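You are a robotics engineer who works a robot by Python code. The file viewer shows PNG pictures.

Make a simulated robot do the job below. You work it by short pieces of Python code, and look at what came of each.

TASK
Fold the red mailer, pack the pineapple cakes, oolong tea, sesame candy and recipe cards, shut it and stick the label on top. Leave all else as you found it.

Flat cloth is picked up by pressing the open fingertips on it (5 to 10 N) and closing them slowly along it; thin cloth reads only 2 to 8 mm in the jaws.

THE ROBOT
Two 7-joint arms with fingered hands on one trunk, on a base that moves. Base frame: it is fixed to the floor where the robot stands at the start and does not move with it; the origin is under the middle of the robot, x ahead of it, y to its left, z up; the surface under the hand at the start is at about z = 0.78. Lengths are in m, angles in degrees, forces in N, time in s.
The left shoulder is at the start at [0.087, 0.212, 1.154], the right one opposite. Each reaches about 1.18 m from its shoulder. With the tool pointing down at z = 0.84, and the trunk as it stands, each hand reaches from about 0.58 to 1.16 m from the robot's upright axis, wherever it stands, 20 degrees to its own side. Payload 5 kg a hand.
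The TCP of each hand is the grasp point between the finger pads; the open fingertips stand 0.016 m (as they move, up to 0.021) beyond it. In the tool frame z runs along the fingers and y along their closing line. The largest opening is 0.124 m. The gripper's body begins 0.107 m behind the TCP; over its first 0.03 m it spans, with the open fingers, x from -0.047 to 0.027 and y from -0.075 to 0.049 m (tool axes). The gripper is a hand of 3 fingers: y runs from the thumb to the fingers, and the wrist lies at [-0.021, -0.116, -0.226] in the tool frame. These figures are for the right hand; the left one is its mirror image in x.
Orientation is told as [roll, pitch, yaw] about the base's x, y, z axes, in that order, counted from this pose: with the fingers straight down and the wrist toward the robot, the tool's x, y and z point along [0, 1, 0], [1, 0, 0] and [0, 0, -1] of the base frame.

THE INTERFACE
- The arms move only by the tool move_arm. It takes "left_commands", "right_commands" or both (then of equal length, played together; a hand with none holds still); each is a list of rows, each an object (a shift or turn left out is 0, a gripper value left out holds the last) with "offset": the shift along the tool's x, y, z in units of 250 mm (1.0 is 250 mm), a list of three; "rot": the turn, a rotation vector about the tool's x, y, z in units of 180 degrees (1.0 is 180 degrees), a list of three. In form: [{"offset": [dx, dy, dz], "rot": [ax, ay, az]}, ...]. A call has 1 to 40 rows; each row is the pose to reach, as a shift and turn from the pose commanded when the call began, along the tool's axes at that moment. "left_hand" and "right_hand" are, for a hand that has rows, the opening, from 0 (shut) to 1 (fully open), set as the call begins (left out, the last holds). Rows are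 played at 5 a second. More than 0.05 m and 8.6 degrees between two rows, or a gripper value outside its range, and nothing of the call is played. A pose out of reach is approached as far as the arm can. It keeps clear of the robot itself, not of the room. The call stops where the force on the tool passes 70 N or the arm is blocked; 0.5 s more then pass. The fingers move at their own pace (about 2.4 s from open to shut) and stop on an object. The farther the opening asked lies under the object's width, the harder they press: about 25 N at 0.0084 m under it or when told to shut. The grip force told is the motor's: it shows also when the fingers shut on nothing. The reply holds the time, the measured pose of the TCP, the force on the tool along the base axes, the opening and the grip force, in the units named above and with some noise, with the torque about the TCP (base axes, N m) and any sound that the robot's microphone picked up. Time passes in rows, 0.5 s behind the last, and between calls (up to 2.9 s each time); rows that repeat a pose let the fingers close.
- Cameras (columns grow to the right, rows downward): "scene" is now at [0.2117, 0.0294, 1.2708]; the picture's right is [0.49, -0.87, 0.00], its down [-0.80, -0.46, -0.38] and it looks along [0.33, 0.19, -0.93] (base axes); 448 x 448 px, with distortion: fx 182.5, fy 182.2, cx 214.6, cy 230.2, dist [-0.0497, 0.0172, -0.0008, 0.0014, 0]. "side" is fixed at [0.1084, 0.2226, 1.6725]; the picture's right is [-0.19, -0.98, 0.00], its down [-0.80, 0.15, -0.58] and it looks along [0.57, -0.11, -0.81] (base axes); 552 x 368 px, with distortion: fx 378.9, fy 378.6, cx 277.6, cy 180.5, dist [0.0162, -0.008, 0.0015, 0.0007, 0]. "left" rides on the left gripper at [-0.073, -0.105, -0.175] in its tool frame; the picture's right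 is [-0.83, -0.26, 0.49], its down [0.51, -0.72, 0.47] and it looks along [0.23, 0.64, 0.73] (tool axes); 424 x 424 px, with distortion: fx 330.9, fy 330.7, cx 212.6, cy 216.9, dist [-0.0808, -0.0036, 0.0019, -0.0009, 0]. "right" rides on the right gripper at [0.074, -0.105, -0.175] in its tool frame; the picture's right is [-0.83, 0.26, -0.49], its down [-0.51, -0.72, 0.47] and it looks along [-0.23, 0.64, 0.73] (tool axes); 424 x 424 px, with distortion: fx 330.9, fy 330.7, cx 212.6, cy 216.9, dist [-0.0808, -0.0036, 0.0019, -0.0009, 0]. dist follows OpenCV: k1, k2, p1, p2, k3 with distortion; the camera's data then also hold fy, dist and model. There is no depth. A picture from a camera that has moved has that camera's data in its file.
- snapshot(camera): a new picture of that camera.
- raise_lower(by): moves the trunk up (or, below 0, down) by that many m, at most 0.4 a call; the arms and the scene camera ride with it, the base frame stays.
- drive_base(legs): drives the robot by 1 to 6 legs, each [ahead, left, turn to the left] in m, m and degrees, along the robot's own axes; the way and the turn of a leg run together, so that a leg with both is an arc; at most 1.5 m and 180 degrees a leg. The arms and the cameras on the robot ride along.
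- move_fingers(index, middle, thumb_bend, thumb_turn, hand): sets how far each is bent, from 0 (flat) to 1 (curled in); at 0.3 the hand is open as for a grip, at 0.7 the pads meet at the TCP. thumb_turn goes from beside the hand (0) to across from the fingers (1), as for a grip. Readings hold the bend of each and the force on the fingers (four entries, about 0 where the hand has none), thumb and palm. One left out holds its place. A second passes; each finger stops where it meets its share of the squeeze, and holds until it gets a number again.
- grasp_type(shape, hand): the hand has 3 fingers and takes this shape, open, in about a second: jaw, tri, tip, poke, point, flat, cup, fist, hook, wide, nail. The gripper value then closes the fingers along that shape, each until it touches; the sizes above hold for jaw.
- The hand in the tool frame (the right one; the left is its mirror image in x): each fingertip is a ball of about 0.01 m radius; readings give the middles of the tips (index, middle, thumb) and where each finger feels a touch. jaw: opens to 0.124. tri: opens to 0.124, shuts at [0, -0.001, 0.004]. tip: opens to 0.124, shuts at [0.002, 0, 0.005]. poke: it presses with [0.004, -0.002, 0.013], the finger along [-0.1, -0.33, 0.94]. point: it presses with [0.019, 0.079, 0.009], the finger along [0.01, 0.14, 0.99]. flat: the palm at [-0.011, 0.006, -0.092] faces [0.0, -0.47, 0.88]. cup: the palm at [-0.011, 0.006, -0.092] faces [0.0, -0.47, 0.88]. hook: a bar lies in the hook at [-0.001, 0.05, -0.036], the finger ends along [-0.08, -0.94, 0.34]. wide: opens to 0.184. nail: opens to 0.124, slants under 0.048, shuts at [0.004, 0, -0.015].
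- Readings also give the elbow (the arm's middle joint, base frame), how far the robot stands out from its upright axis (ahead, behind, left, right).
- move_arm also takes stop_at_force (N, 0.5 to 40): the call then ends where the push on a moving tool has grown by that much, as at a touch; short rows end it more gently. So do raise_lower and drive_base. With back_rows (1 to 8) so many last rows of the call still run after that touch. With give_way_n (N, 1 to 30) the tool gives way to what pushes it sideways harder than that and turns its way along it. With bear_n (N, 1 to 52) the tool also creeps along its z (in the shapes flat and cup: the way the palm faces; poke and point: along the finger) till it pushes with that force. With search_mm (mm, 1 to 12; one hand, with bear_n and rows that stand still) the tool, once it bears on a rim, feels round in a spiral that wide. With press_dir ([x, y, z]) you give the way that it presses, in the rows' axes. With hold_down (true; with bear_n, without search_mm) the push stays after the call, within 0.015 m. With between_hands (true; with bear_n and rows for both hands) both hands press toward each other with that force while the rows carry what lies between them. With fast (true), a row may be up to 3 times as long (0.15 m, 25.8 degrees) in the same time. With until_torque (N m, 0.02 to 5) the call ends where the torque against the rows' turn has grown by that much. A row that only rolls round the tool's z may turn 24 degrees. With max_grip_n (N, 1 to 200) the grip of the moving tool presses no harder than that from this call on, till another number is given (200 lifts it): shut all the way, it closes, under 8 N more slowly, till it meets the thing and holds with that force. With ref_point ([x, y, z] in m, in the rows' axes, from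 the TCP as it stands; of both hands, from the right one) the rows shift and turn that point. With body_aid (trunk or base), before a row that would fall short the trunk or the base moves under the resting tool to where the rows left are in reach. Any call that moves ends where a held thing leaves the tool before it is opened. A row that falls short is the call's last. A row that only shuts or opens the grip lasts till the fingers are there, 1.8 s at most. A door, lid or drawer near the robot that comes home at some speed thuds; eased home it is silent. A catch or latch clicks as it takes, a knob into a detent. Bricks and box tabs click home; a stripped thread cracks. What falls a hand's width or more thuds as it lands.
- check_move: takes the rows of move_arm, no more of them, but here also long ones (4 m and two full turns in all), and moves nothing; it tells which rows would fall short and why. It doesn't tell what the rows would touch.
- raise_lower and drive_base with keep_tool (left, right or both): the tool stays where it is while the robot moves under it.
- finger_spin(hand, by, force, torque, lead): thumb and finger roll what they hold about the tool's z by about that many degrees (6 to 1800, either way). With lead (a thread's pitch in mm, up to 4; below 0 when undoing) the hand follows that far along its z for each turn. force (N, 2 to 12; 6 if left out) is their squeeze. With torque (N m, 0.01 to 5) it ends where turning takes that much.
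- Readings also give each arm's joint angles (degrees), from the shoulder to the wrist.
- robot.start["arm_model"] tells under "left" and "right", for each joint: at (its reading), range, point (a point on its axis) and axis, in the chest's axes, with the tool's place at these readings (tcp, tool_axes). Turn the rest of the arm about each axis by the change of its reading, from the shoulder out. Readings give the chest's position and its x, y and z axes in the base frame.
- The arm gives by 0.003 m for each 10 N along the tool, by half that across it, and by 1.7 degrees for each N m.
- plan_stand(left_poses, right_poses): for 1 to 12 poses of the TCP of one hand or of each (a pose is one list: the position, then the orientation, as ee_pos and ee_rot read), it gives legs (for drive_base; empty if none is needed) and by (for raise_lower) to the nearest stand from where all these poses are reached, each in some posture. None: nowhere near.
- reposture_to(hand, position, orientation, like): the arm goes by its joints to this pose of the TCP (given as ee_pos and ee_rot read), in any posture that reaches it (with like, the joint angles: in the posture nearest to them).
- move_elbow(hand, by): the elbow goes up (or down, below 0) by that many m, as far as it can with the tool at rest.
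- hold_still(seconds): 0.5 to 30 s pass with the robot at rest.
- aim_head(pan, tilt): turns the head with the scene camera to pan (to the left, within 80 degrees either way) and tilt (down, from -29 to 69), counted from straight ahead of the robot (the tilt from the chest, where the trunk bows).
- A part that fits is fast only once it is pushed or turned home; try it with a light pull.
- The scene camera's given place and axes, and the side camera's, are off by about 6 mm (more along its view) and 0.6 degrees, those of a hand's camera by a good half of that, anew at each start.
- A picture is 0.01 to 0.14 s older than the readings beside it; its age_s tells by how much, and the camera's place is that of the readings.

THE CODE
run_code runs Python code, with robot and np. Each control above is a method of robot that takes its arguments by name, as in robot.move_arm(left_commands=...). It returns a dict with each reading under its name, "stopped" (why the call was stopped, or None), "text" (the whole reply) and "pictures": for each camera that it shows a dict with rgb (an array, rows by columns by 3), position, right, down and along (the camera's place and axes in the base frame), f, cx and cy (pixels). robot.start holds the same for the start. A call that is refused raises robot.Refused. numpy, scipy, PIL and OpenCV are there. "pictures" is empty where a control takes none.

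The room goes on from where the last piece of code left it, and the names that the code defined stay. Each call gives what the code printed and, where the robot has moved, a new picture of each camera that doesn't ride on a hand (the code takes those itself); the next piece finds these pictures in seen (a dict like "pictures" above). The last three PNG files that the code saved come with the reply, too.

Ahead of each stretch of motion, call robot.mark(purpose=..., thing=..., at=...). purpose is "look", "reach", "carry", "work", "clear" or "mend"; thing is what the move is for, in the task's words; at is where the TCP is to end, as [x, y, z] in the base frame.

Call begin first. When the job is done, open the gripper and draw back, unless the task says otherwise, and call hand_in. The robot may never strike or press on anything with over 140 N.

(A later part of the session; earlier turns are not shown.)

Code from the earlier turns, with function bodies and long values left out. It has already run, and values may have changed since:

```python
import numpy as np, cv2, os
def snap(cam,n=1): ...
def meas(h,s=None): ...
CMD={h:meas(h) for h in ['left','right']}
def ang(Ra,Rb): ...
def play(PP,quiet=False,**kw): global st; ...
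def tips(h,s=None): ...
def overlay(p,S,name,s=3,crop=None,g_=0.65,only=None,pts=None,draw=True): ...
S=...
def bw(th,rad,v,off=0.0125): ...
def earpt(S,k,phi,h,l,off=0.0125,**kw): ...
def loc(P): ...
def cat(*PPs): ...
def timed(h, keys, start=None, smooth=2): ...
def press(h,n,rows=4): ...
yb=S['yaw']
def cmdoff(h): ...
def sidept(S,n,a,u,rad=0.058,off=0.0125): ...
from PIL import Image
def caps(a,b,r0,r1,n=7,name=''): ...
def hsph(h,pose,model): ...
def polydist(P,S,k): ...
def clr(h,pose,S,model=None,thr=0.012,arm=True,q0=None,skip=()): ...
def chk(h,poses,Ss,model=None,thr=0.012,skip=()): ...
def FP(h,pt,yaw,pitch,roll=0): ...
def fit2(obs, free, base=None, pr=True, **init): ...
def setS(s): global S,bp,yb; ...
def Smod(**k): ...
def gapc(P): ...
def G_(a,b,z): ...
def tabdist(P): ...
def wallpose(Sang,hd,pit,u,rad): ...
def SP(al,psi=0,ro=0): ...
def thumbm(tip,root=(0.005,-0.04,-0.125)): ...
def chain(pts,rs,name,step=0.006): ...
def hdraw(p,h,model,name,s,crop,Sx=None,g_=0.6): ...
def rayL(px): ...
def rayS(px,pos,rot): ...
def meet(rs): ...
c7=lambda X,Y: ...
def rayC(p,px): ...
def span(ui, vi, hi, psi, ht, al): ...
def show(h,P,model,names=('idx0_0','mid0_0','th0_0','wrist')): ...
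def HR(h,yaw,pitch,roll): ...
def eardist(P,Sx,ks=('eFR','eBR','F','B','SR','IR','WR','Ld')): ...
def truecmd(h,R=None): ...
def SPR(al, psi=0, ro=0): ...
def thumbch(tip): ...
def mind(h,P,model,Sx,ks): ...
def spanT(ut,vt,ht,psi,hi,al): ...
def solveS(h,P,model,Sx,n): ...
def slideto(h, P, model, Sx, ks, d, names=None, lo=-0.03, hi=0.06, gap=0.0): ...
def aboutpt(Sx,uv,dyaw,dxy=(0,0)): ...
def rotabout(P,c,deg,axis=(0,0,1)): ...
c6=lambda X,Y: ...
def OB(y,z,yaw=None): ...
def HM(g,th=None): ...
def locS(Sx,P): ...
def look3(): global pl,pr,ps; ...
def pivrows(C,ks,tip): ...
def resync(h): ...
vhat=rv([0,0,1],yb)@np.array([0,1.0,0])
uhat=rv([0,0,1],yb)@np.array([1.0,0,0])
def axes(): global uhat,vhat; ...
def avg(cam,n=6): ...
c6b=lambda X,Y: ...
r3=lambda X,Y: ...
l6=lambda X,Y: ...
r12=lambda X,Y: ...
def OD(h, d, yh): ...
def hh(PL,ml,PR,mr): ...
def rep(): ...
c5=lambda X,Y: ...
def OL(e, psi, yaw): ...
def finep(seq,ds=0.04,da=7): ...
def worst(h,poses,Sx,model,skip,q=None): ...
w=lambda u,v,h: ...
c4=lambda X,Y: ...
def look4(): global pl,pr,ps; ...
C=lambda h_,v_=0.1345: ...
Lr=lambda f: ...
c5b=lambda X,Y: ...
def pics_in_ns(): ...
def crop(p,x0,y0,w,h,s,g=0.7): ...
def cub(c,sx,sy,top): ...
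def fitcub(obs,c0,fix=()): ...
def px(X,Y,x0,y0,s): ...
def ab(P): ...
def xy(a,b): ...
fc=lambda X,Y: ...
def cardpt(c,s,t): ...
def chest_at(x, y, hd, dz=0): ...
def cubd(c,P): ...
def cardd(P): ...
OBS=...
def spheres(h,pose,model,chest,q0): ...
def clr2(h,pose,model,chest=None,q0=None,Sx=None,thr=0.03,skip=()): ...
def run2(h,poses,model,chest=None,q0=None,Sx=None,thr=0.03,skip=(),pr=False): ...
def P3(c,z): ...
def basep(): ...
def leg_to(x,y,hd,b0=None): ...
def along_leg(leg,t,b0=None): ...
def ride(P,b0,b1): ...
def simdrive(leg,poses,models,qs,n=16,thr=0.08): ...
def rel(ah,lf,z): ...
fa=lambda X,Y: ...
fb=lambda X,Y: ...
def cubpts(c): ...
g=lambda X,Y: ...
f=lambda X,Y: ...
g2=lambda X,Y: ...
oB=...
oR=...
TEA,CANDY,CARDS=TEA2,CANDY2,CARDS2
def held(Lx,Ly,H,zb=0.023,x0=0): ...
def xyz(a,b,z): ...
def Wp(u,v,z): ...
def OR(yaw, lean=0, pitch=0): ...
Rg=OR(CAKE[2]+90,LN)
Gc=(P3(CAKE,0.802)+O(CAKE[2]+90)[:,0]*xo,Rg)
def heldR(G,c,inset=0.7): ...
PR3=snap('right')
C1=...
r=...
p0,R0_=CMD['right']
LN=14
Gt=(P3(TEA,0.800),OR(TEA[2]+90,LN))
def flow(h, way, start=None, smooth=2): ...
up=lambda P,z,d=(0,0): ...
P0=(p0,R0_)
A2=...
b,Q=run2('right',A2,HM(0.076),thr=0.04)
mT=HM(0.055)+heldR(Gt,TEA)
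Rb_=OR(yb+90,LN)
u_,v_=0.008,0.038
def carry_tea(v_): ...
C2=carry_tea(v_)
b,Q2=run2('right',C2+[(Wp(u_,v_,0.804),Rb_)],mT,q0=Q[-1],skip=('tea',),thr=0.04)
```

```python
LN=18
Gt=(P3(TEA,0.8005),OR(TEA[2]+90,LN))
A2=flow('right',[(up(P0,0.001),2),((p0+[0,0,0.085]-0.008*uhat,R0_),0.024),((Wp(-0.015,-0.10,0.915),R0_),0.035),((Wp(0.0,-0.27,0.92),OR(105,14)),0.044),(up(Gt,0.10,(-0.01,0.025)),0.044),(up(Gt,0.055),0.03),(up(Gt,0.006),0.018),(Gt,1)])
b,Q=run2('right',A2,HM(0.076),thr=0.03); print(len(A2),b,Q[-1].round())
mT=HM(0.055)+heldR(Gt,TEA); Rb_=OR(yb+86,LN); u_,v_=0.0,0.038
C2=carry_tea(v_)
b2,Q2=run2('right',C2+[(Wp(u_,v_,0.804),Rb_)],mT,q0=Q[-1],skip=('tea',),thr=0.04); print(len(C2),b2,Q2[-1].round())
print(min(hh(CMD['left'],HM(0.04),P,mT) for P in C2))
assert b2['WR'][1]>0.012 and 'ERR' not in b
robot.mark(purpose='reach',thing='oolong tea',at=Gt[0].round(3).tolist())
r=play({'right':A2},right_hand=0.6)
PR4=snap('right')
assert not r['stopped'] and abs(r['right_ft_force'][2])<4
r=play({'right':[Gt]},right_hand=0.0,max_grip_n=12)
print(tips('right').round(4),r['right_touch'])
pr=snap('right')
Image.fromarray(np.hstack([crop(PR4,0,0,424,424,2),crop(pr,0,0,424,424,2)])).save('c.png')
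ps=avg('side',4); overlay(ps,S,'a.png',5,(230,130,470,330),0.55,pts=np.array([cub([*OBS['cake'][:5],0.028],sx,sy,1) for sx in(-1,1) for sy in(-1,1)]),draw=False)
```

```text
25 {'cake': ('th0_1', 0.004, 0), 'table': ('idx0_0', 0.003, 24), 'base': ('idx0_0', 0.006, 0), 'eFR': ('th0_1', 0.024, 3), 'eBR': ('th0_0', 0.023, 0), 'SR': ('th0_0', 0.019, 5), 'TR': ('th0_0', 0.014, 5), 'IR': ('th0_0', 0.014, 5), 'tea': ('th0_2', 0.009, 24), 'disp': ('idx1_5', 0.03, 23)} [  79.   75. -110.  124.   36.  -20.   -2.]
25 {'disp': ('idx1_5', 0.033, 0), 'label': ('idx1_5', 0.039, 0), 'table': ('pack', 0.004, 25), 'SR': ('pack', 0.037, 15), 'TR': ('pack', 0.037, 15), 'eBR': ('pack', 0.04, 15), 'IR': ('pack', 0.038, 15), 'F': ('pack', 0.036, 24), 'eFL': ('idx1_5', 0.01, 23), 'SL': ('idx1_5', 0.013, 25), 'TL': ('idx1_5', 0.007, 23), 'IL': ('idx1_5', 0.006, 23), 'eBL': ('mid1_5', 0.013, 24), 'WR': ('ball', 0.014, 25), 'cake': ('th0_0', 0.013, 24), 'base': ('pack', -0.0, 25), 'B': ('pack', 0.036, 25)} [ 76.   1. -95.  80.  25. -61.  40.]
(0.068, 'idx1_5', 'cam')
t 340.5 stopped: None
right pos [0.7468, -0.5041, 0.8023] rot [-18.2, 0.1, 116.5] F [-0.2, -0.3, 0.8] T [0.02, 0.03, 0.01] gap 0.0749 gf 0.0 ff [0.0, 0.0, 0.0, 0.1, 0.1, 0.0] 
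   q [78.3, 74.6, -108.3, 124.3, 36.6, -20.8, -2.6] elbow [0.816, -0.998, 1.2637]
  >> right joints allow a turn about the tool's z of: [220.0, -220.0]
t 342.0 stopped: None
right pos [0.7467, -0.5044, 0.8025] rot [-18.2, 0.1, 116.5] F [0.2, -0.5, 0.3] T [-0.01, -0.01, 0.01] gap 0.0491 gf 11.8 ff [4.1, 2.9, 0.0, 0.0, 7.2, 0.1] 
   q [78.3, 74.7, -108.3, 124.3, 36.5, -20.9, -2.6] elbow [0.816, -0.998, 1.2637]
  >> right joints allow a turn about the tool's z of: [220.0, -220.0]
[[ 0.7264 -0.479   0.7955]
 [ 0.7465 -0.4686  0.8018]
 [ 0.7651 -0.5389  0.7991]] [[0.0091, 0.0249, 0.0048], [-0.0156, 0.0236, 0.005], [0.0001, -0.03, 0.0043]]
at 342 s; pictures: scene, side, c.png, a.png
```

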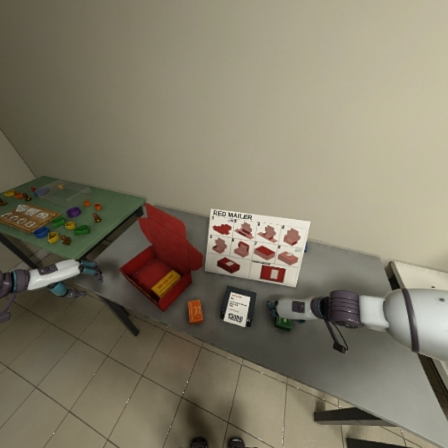

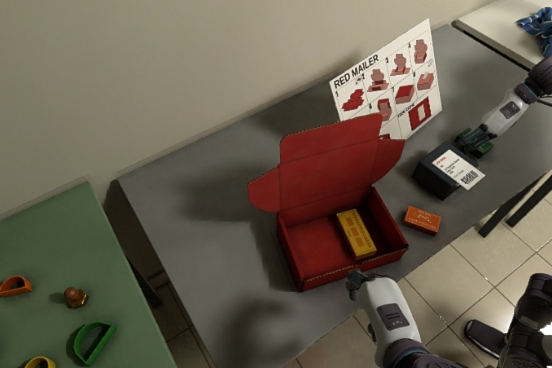

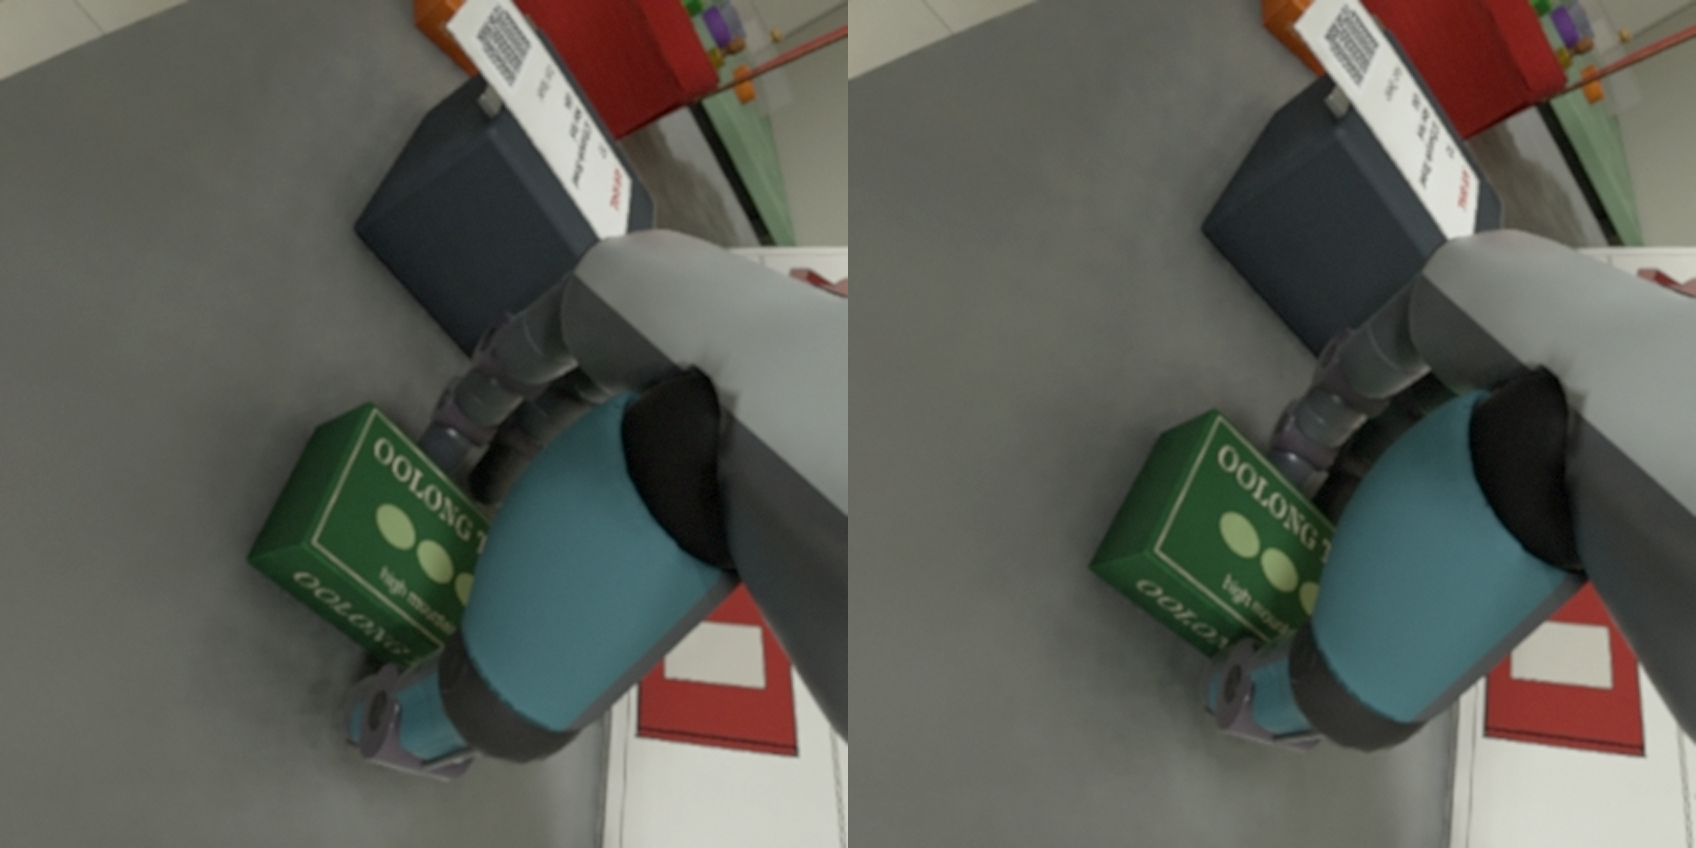

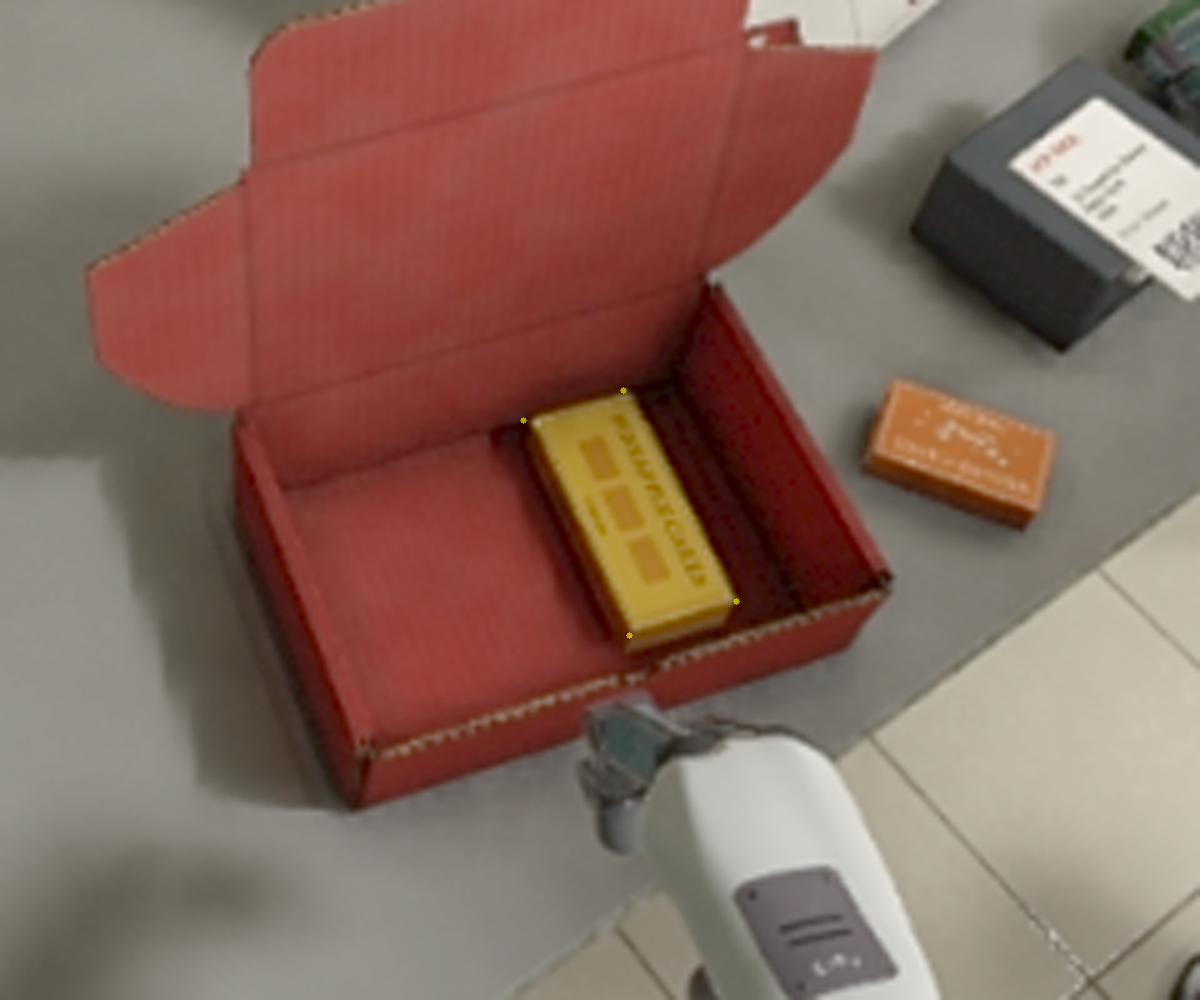

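```python
C2=carry_tea(0.037)
robot.mark(purpose='carry',thing='oolong tea',at=Wp(u_,0.037,0.804).round(3).tolist())
r=play({'right':C2})
if not r['stopped'] and r['right_ft_force'][2]<2:
    r=play({'right':[(Wp(u_,0.037,z),Rb_) for z in(0.806,0.803,0.801)]},stop_at_force=2.5)
look4()
```

```text
t 347.7 stopped: None
right pos [0.4963, 0.0306, 0.8117] rot [-18.0, 0.2, 93.5] F [-0.2, 0.1, -0.8] T [-0.01, 0.02, 0.02] gap 0.0475 gf 11.8 ff [6.8, 4.4, 0.1, 0.1, 11.1, 0.1] 
   q [76.1, 1.1, -93.8, 80.1, 24.9, -61.2, 39.1] elbow [0.6863, -0.4551, 1.1107]
  >> right joints allow a turn about the tool's z of: [60.0, -110.0]
t 348.8 stopped: stopped in row 3 (right hand): the force on the tool changed by as much as was asked; the commanded pose now lies on the row's line, as far along as the tool got
right pos [0.4971, 0.0311, 0.806] rot [-18.0, 0.2, 93.5] F [-0.6, -0.3, 0.6] T [0.0, -0.06, 0.01] gap 0.0476 gf 12.3 ff [6.6, 4.7, 0.0, 0.0, 11.5, 0.1] 
   q [75.7, 0.9, -93.8, 79.6, 24.6, -61.0, 39.0] elbow [0.6849, -0.4559, 1.1083]
  >> right joints allow a turn about the tool's z of: [60.0, -100.0]
  >> stopped in row 3 (right hand): the force on the tool changed by as much as was asked; the commanded pose now lies on the row's line, as far along as the tool got
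at 349 s; pictures: scene, side, a.png, c.png
```

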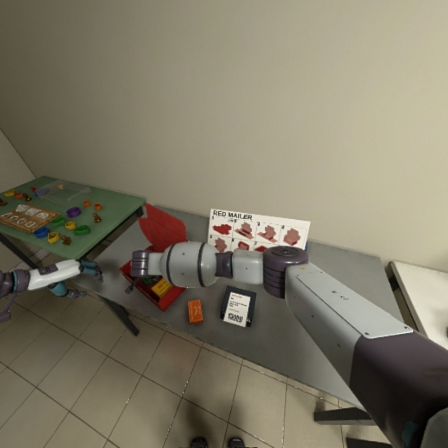

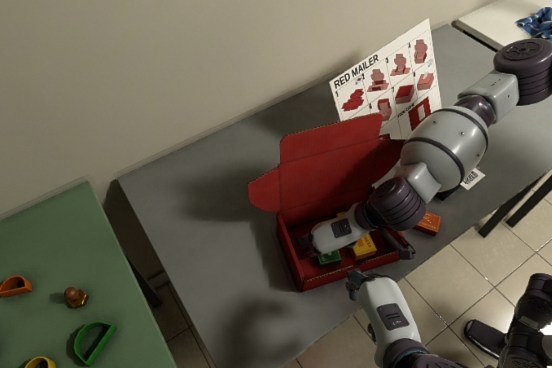

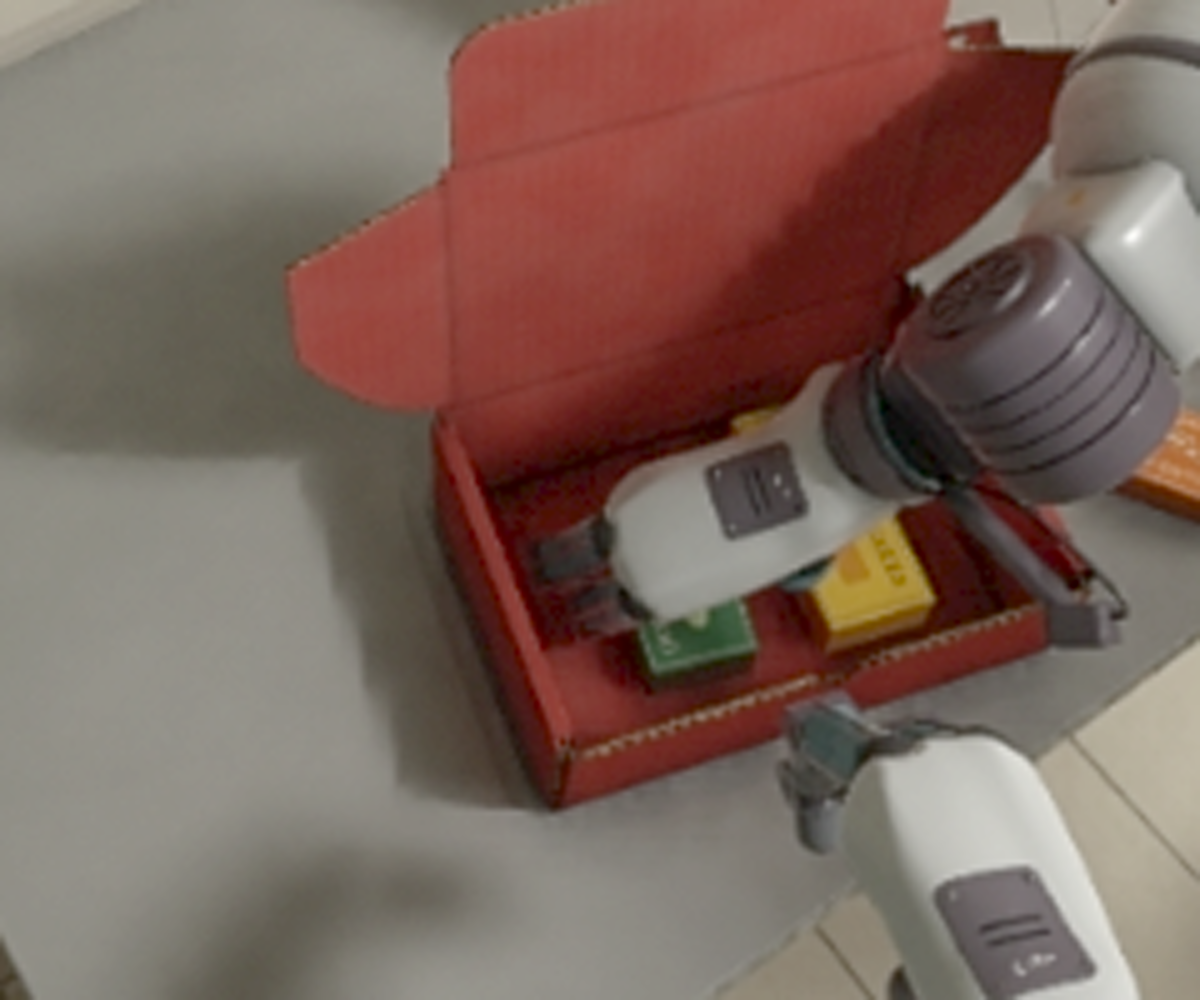

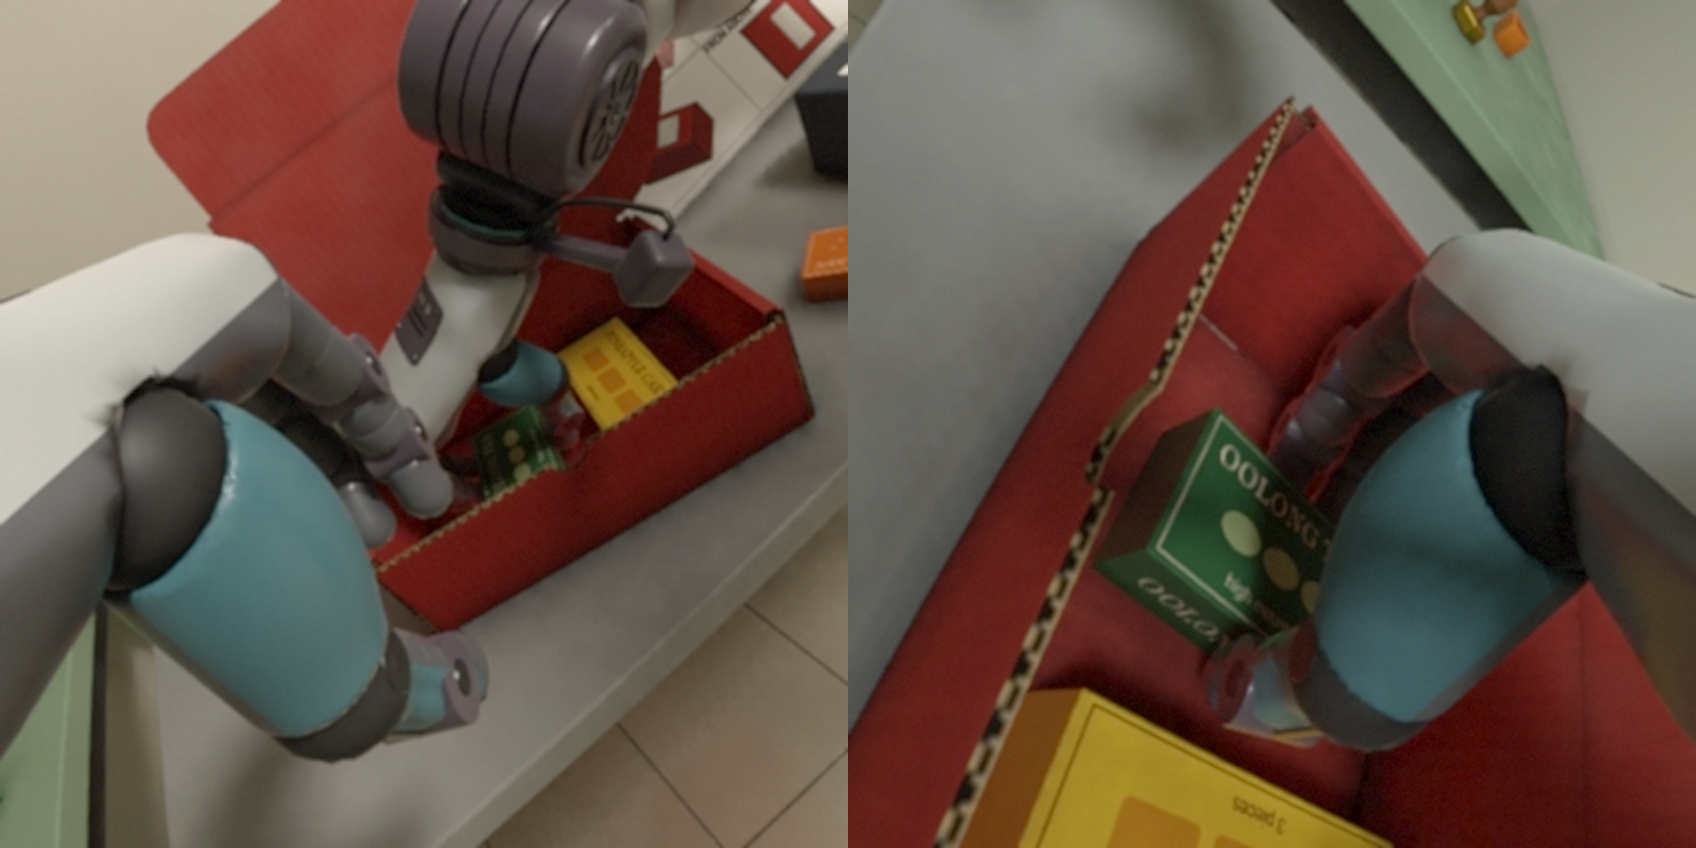

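```python
resync('right'); p0,R0_=CMD['right']; P0=(p0,R0_); print(p0,meas('right')[0])
OBS['tea']=[*Wp(-0.001,0.034,0)[:2],yb-4,0.09,0.055,0.0255,0.783]
LN=16
Gs=(P3(CANDY,0.799),OR(CANDY[2],LN))
A3=flow('right',[(up(P0,0.001),2),((p0+[0,0,0.085]-0.008*uhat-0.004*vhat,R0_),0.024),((Wp(-0.02,-0.03,0.912),OR(92,17)),0.035),((Wp(-0.025,-0.19,0.912),OR(62,LN)),0.044),(up(Gs,0.06,(-0.004,0)),0.03),(up(Gs,0.006),0.018),(Gs,1)])
b,Q=run2('right',A3[:8],HM(0.066),thr=0.03); print(len(A3),b)
b,Q=run2('right',A3[8:],HM(0.112),q0=Q[-1],thr=0.03); print(b,Q[-1].round())
mS=HM(0.0875)+heldR(Gs,CANDY); Rb_=OR(yb+90,LN); u_,v_=0.036,-0.014
def carry_candy():
    return flow('right',[(up(Gs,0.012),1),(up(Gs,0.10,(-0.008,0.0)),0.025),((Wp(-0.015,-0.13,0.92),OR(80,LN)),0.035),((Wp(0.015,v_-0.01,0.915),Rb_),0.04),((Wp(u_-0.004,v_,0.88),Rb_),0.022),((Wp(u_,v_,0.842),Rb_),0.02),((Wp(u_,v_,0.834),Rb_),1)],start=Gs)
C3=carry_candy()
b2,Q2=run2('right',C3+[(Wp(u_,v_,0.8275),Rb_)],mS,q0=Q[-1],skip=('candy',),thr=0.03); print(len(C3),b2,Q2[-1].round())
print(min(hh(CMD['left'],HM(0.04),P,mS) for P in C3+A3))
```

```text
[0.49763304 0.03093213 0.80548427] [0.4971 0.0311 0.806 ]
19 {'tea': ('th0_1', 0.002, 0), 'cake': ('th0_0', 0.007, 0), 'table': ('idx0_0', 0.01, 0), 'base': ('idx0_0', 0.006, 0), 'eFL': ('idx1_5', 0.009, 0), 'eBL': ('mid1_5', 0.011, 0), 'WR': ('ball', 0.015, 0), 'SL': ('idx1_5', 0.012, 0), 'TL': ('idx1_5', 0.006, 2), 'IL': ('idx1_5', 0.004, 0)}
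{'SR': ('idx0_0', 0.013, 4), 'TR': ('idx0_0', 0.013, 4), 'IR': ('idx0_0', 0.02, 4), 'eBR': ('idx1_5', 0.019, 8), 'candy': ('th0_2', 0.01, 10), 'table': ('idx0_0', 0.002, 10), 'eFR': ('idx2_3', 0.027, 10)} [  66.   19.  -95.  114.   10. -100.   78.]
17 {'table': ('pack', 0.016, 0), 'eBR': ('idx1_5', 0.022, 0), 'SR': ('idx1_5', 0.021, 0), 'TR': ('idx1_5', 0.021, 1), 'IR': ('idx0_0', 0.026, 6), 'tea': ('pack', -0.0, 17), 'cake': ('pack', 0.0, 17), 'B': ('pack', 0.024, 16), 'WR': ('ball', 0.021, 17), 'base': ('pack', 0.025, 17)} [ 77.  10. -93.  89.  29. -58.  35.]
(0.07, 'idx1_5', 'cam')
at 349 s; pictures: scene, side
```

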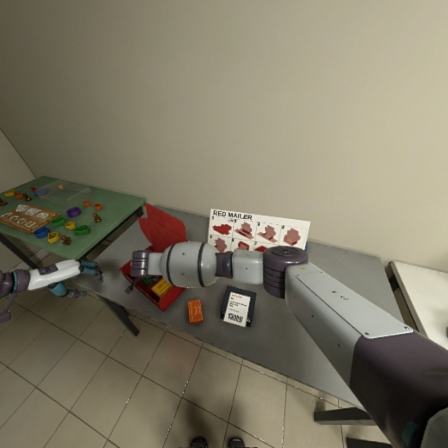

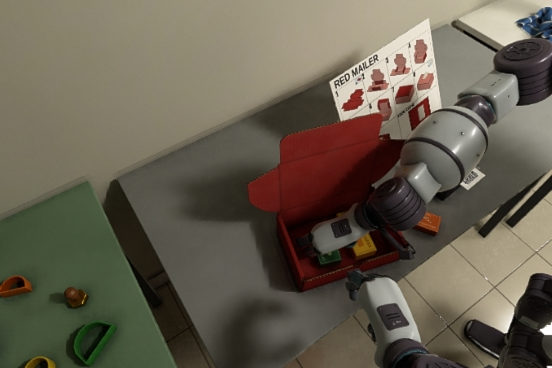

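```python
robot.mark(purpose='clear',thing='oolong tea',at=A3[6][0].round(3).tolist())
r=play({'right':A3[:7]},right_hand=0.54,quiet=True); assert not r['stopped'],r['stopped']
robot.mark(purpose='reach',thing='sesame candy',at=Gs[0].round(3).tolist())
r=play({'right':A3[7:]},right_hand=0.9)
PR5=snap('right')
assert not r['stopped'] and abs(r['right_ft_force'][2])<4
r=play({'right':[Gs]},right_hand=0.0,max_grip_n=12)
print(tips('right').round(4),r['right_touch'])
pr=snap('right')
Image.fromarray(np.hstack([crop(PR5,0,0,424,424,2),crop(pr,0,0,424,424,2)])).save('c.png')
ps=avg('side',4); overlay(ps,S,'a.png',5,(230,130,470,330),0.55,pts=np.array([cub([*OBS[k][:5],0.028],sx,sy,1) for sx in(-1,1) for sy in(-1,1) for k in('cake','tea')]),draw=False)
```

```text
t 353.5 stopped: None
right pos [0.523, -0.2401, 0.7976] rot [-16.0, -0.2, 53.8] F [-0.2, 0.0, 0.1] T [0.04, 0.02, 0.0] gap 0.1129 gf 0.1 ff [0.0, 0.0, 0.0, 0.1, 0.0, 0.0] 
   q [65.2, 19.4, -95.1, 114.1, 9.8, -100.4, 78.0] elbow [0.7461, -0.6116, 1.0475]
  >> right joints allow a turn about the tool's z of: [20.0, -260.0]
t 355.4 stopped: None
right pos [0.5208, -0.2408, 0.7983] rot [-15.9, -0.3, 53.9] F [-0.8, -0.5, 1.0] T [0.05, -0.07, 0.01] gap 0.0829 gf 11.3 ff [3.7, 1.3, 0.0, 0.0, 3.5, 0.1] 
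   q [65.2, 19.4, -95.1, 114.2, 9.7, -100.4, 78.1] elbow [0.7478, -0.6119, 1.0486]
  >> right joints allow a turn about the tool's z of: [20.0, -260.0]
[[ 0.5429 -0.2001  0.7917]
 [ 0.5615 -0.2125  0.7972]
 [ 0.4893 -0.2855  0.7949]] [[0.0099, 0.0445, 0.0106], [-0.0144, 0.0395, 0.005], [0.001, -0.0458, 0.0036]]
at 355 s; pictures: scene, side, c.png, a.png
```

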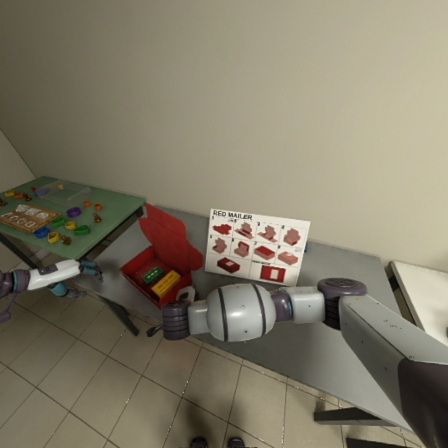

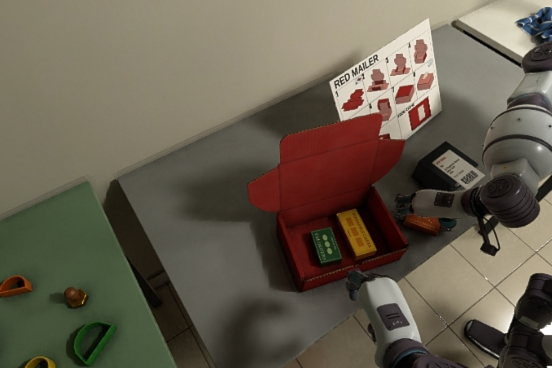

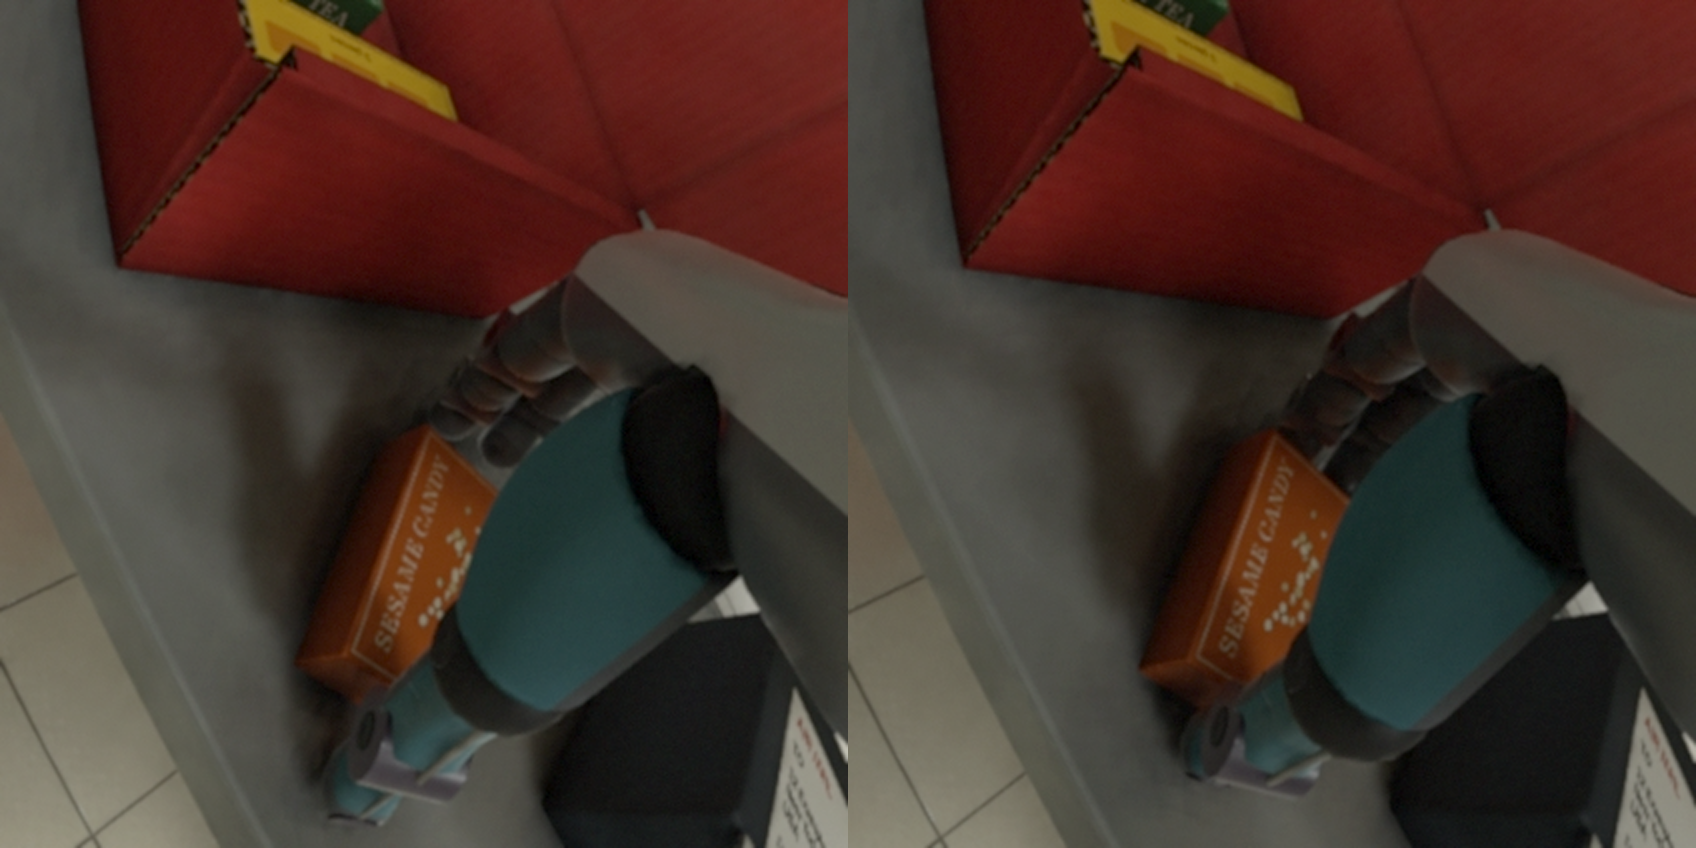

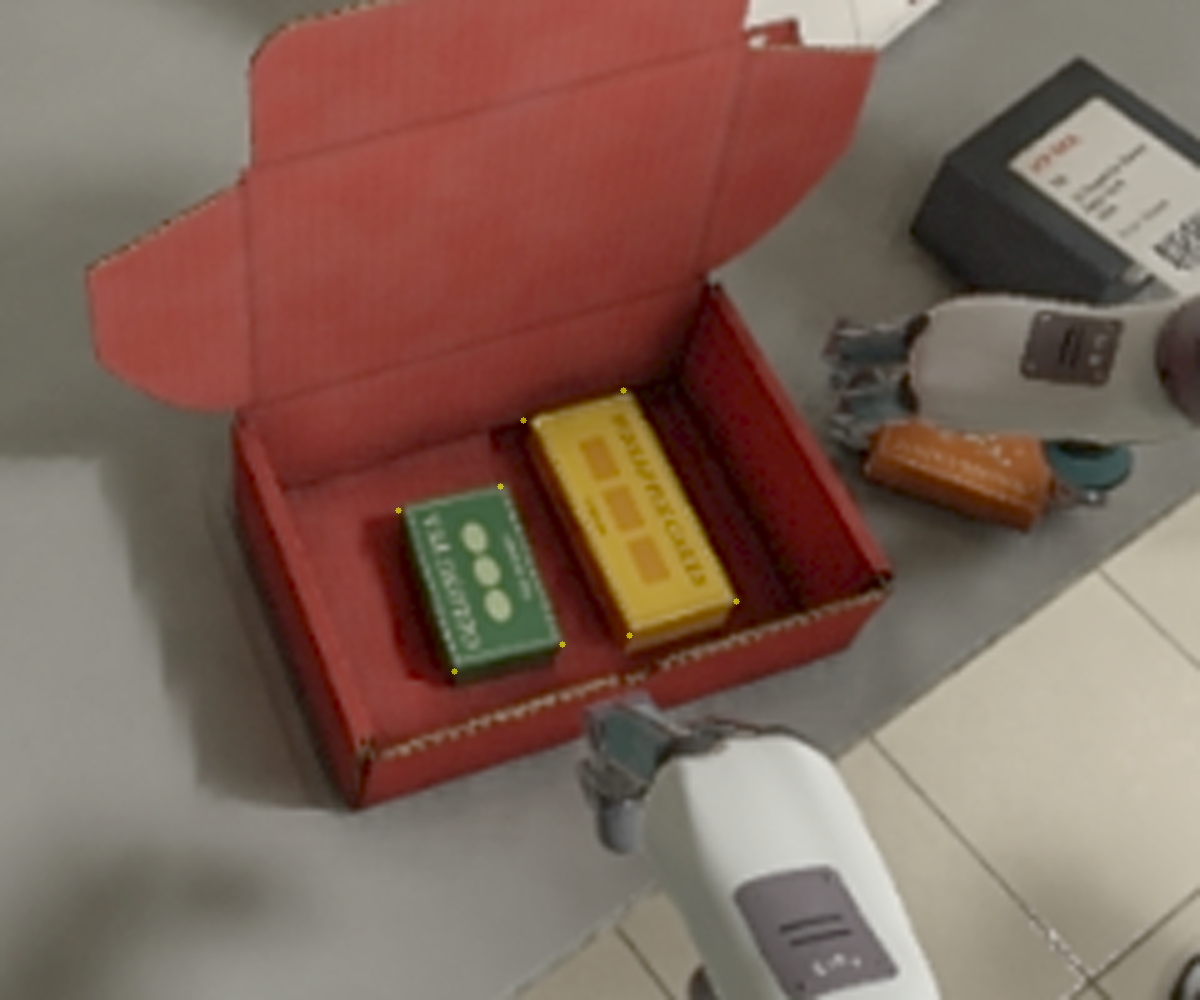

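```python
C3=[Gs,up(Gs,0.002)]+carry_candy()
robot.mark(purpose='carry',thing='sesame candy',at=Wp(u_,v_,0.828).round(3).tolist())
r=play({'right':C3})
if not r['stopped'] and r['right_ft_force'][2]<2:
    r=play({'right':[(Wp(u_,v_,z),Rb_) for z in(0.830,0.827,0.8245)]},stop_at_force=2.5)
look4()
```

```text
t 359.9 stopped: None
right pos [0.5417, -0.0152, 0.834] rot [-16.4, -0.1, 97.1] F [-0.3, -0.4, -0.6] T [0.02, -0.01, -0.01] gap 0.0804 gf 11.8 ff [7.1, 4.3, 0.0, 0.0, 11.3, 0.0] 
   q [77.2, 10.3, -92.2, 89.7, 28.5, -59.3, 34.6] elbow [0.7405, -0.5109, 1.1262]
  >> right joints allow a turn about the tool's z of: [100.0, -150.0]
t 361.0 stopped: stopped in row 3 (right hand): the force on the tool changed by as much as was asked; the commanded pose now lies on the row's line, as far along as the tool got
right pos [0.5409, -0.016, 0.8303] rot [-16.4, -0.3, 97.2] F [-0.6, -0.1, 0.6] T [0.05, -0.02, 0.03] gap 0.0804 gf 11.8 ff [8.4, 4.2, 0.0, 0.0, 11.4, 0.0] 
   q [76.8, 10.3, -92.2, 89.5, 28.0, -59.0, 34.6] elbow [0.7397, -0.5126, 1.1238]
  >> right joints allow a turn about the tool's z of: [100.0, -140.0]
  >> stopped in row 3 (right hand): the force on the tool changed by as much as was asked; the commanded pose now lies on the row's line, as far along as the tool got
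at 361 s; pictures: scene, side, a.png, c.png
```

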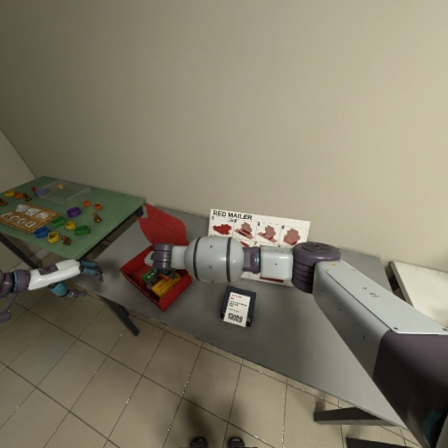

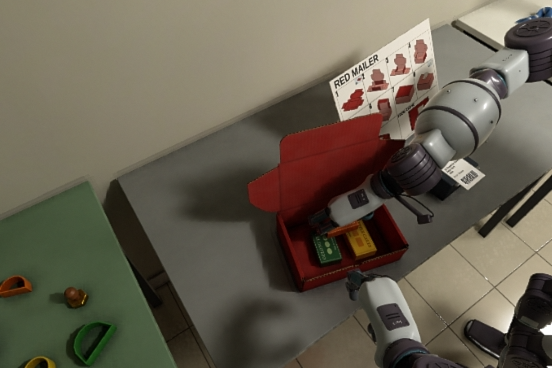

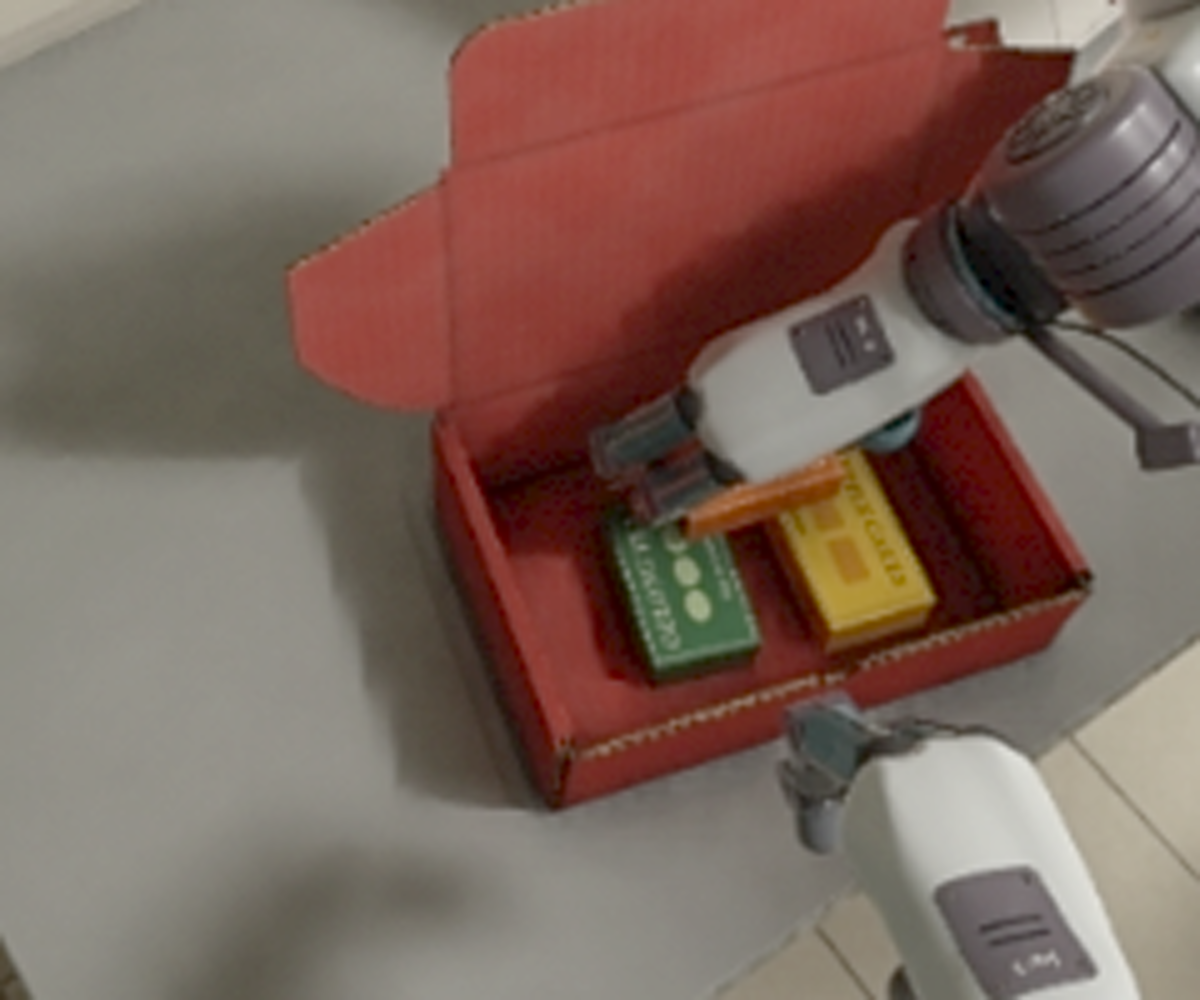

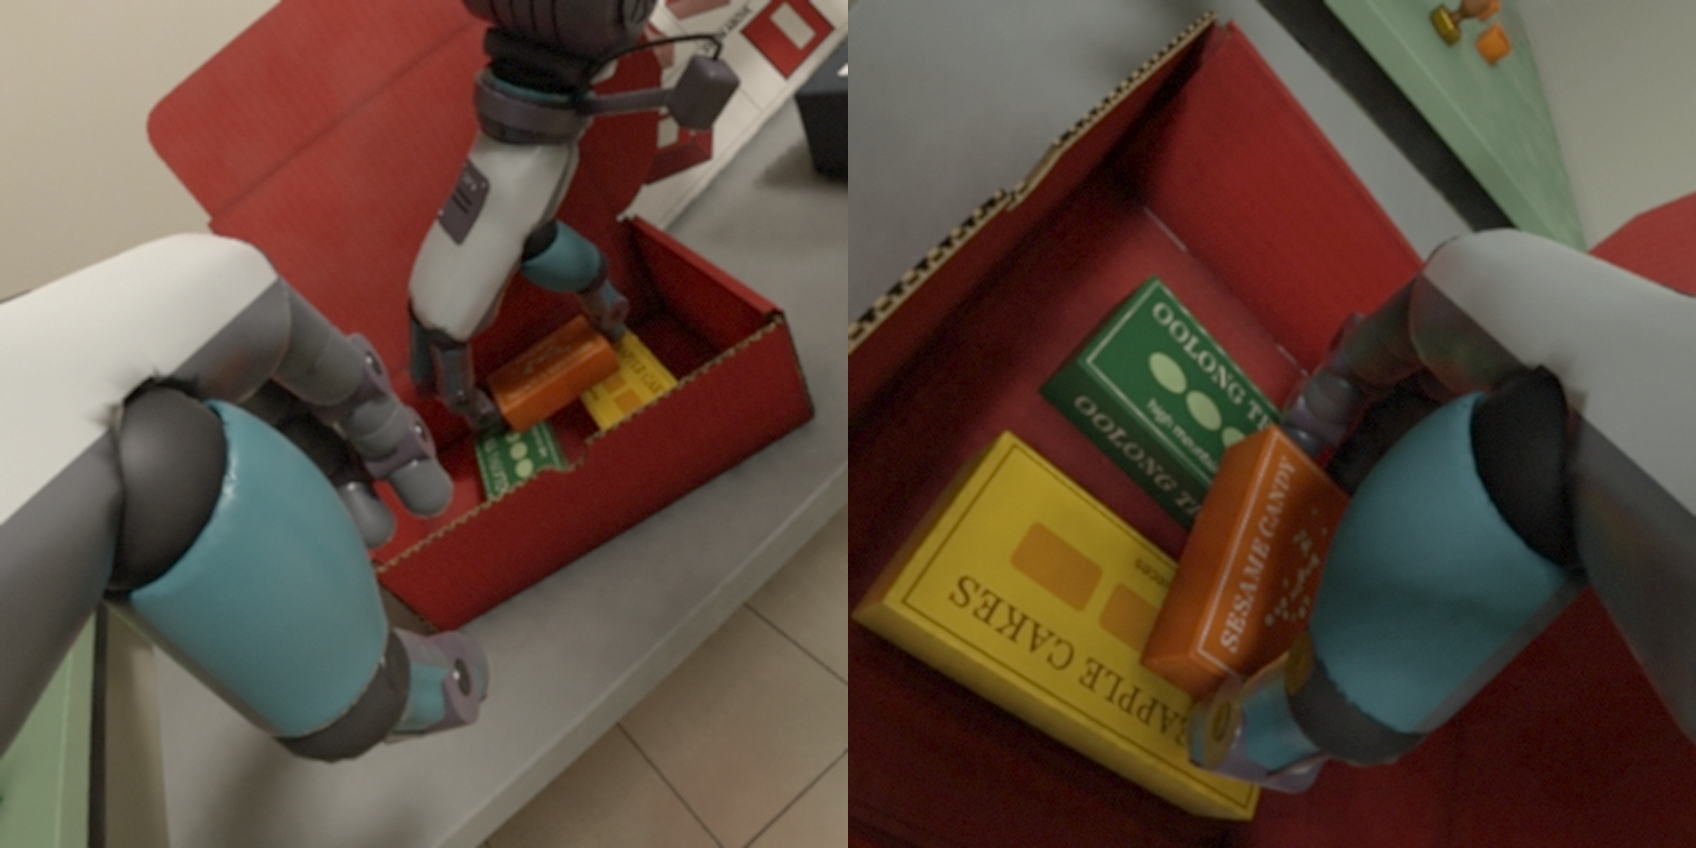

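```python
g3=lambda X,Y:px(X,Y,0,0,2)
o3=[(PR3,g3(437,172),1,1,1),(PR3,g3(397,232),1,-1,1),(PR3,g3(375,257),1,-1,0),(PR3,g3(230,130),None,-1,0),(PR3,g3(248,95),None,-1,1),(PR3,g3(292,33),None,1,1),(PR3,g3(331,117),0,0,1)]
_=fitcub(o3,CARDS); CARDS=fitcub(o3+o3+oR+oB,CARDS); OBS['cards']=CARDS; print(ab(CARDS))
overlay(PR3,S,'a.png',7,(90,0,250,150),0.6,pts=cubpts(CARDS),draw=False)
```

```text
[1.1499, -0.3695, -68.2366, 0.1024, 0.0586, 0.0181] res [-0.6, -0.1, 0.8, 0.6, -0.7, -0.1, 0.4, -0.1, 0.2, 0.0, -0.1]
[1.1498, -0.3698, -68.3322, 0.102, 0.0586, 0.0182] res [-0.6, -0.0, 0.8, 0.6, -0.9, 0.1, 0.3, -0.0, 0.2, 0.2, 0.1, -0.6, -0.0, 0.8, 0.6, -0.9, 0.1, 0.3, -0.0, 0.2, 0.2, 0.1, -0.7, -0.3, 1.2, -0.6, -0.7, 0.2, -1.4, -0.9, -0.4, 0.5, -0.6, -0.8, -0.8, 0.5, -0.4, 1.5, 0.6, 0.4, -0.3, 0.4]
[ 0.60953421 -0.97554051]
at 361 s; pictures: a.png
```

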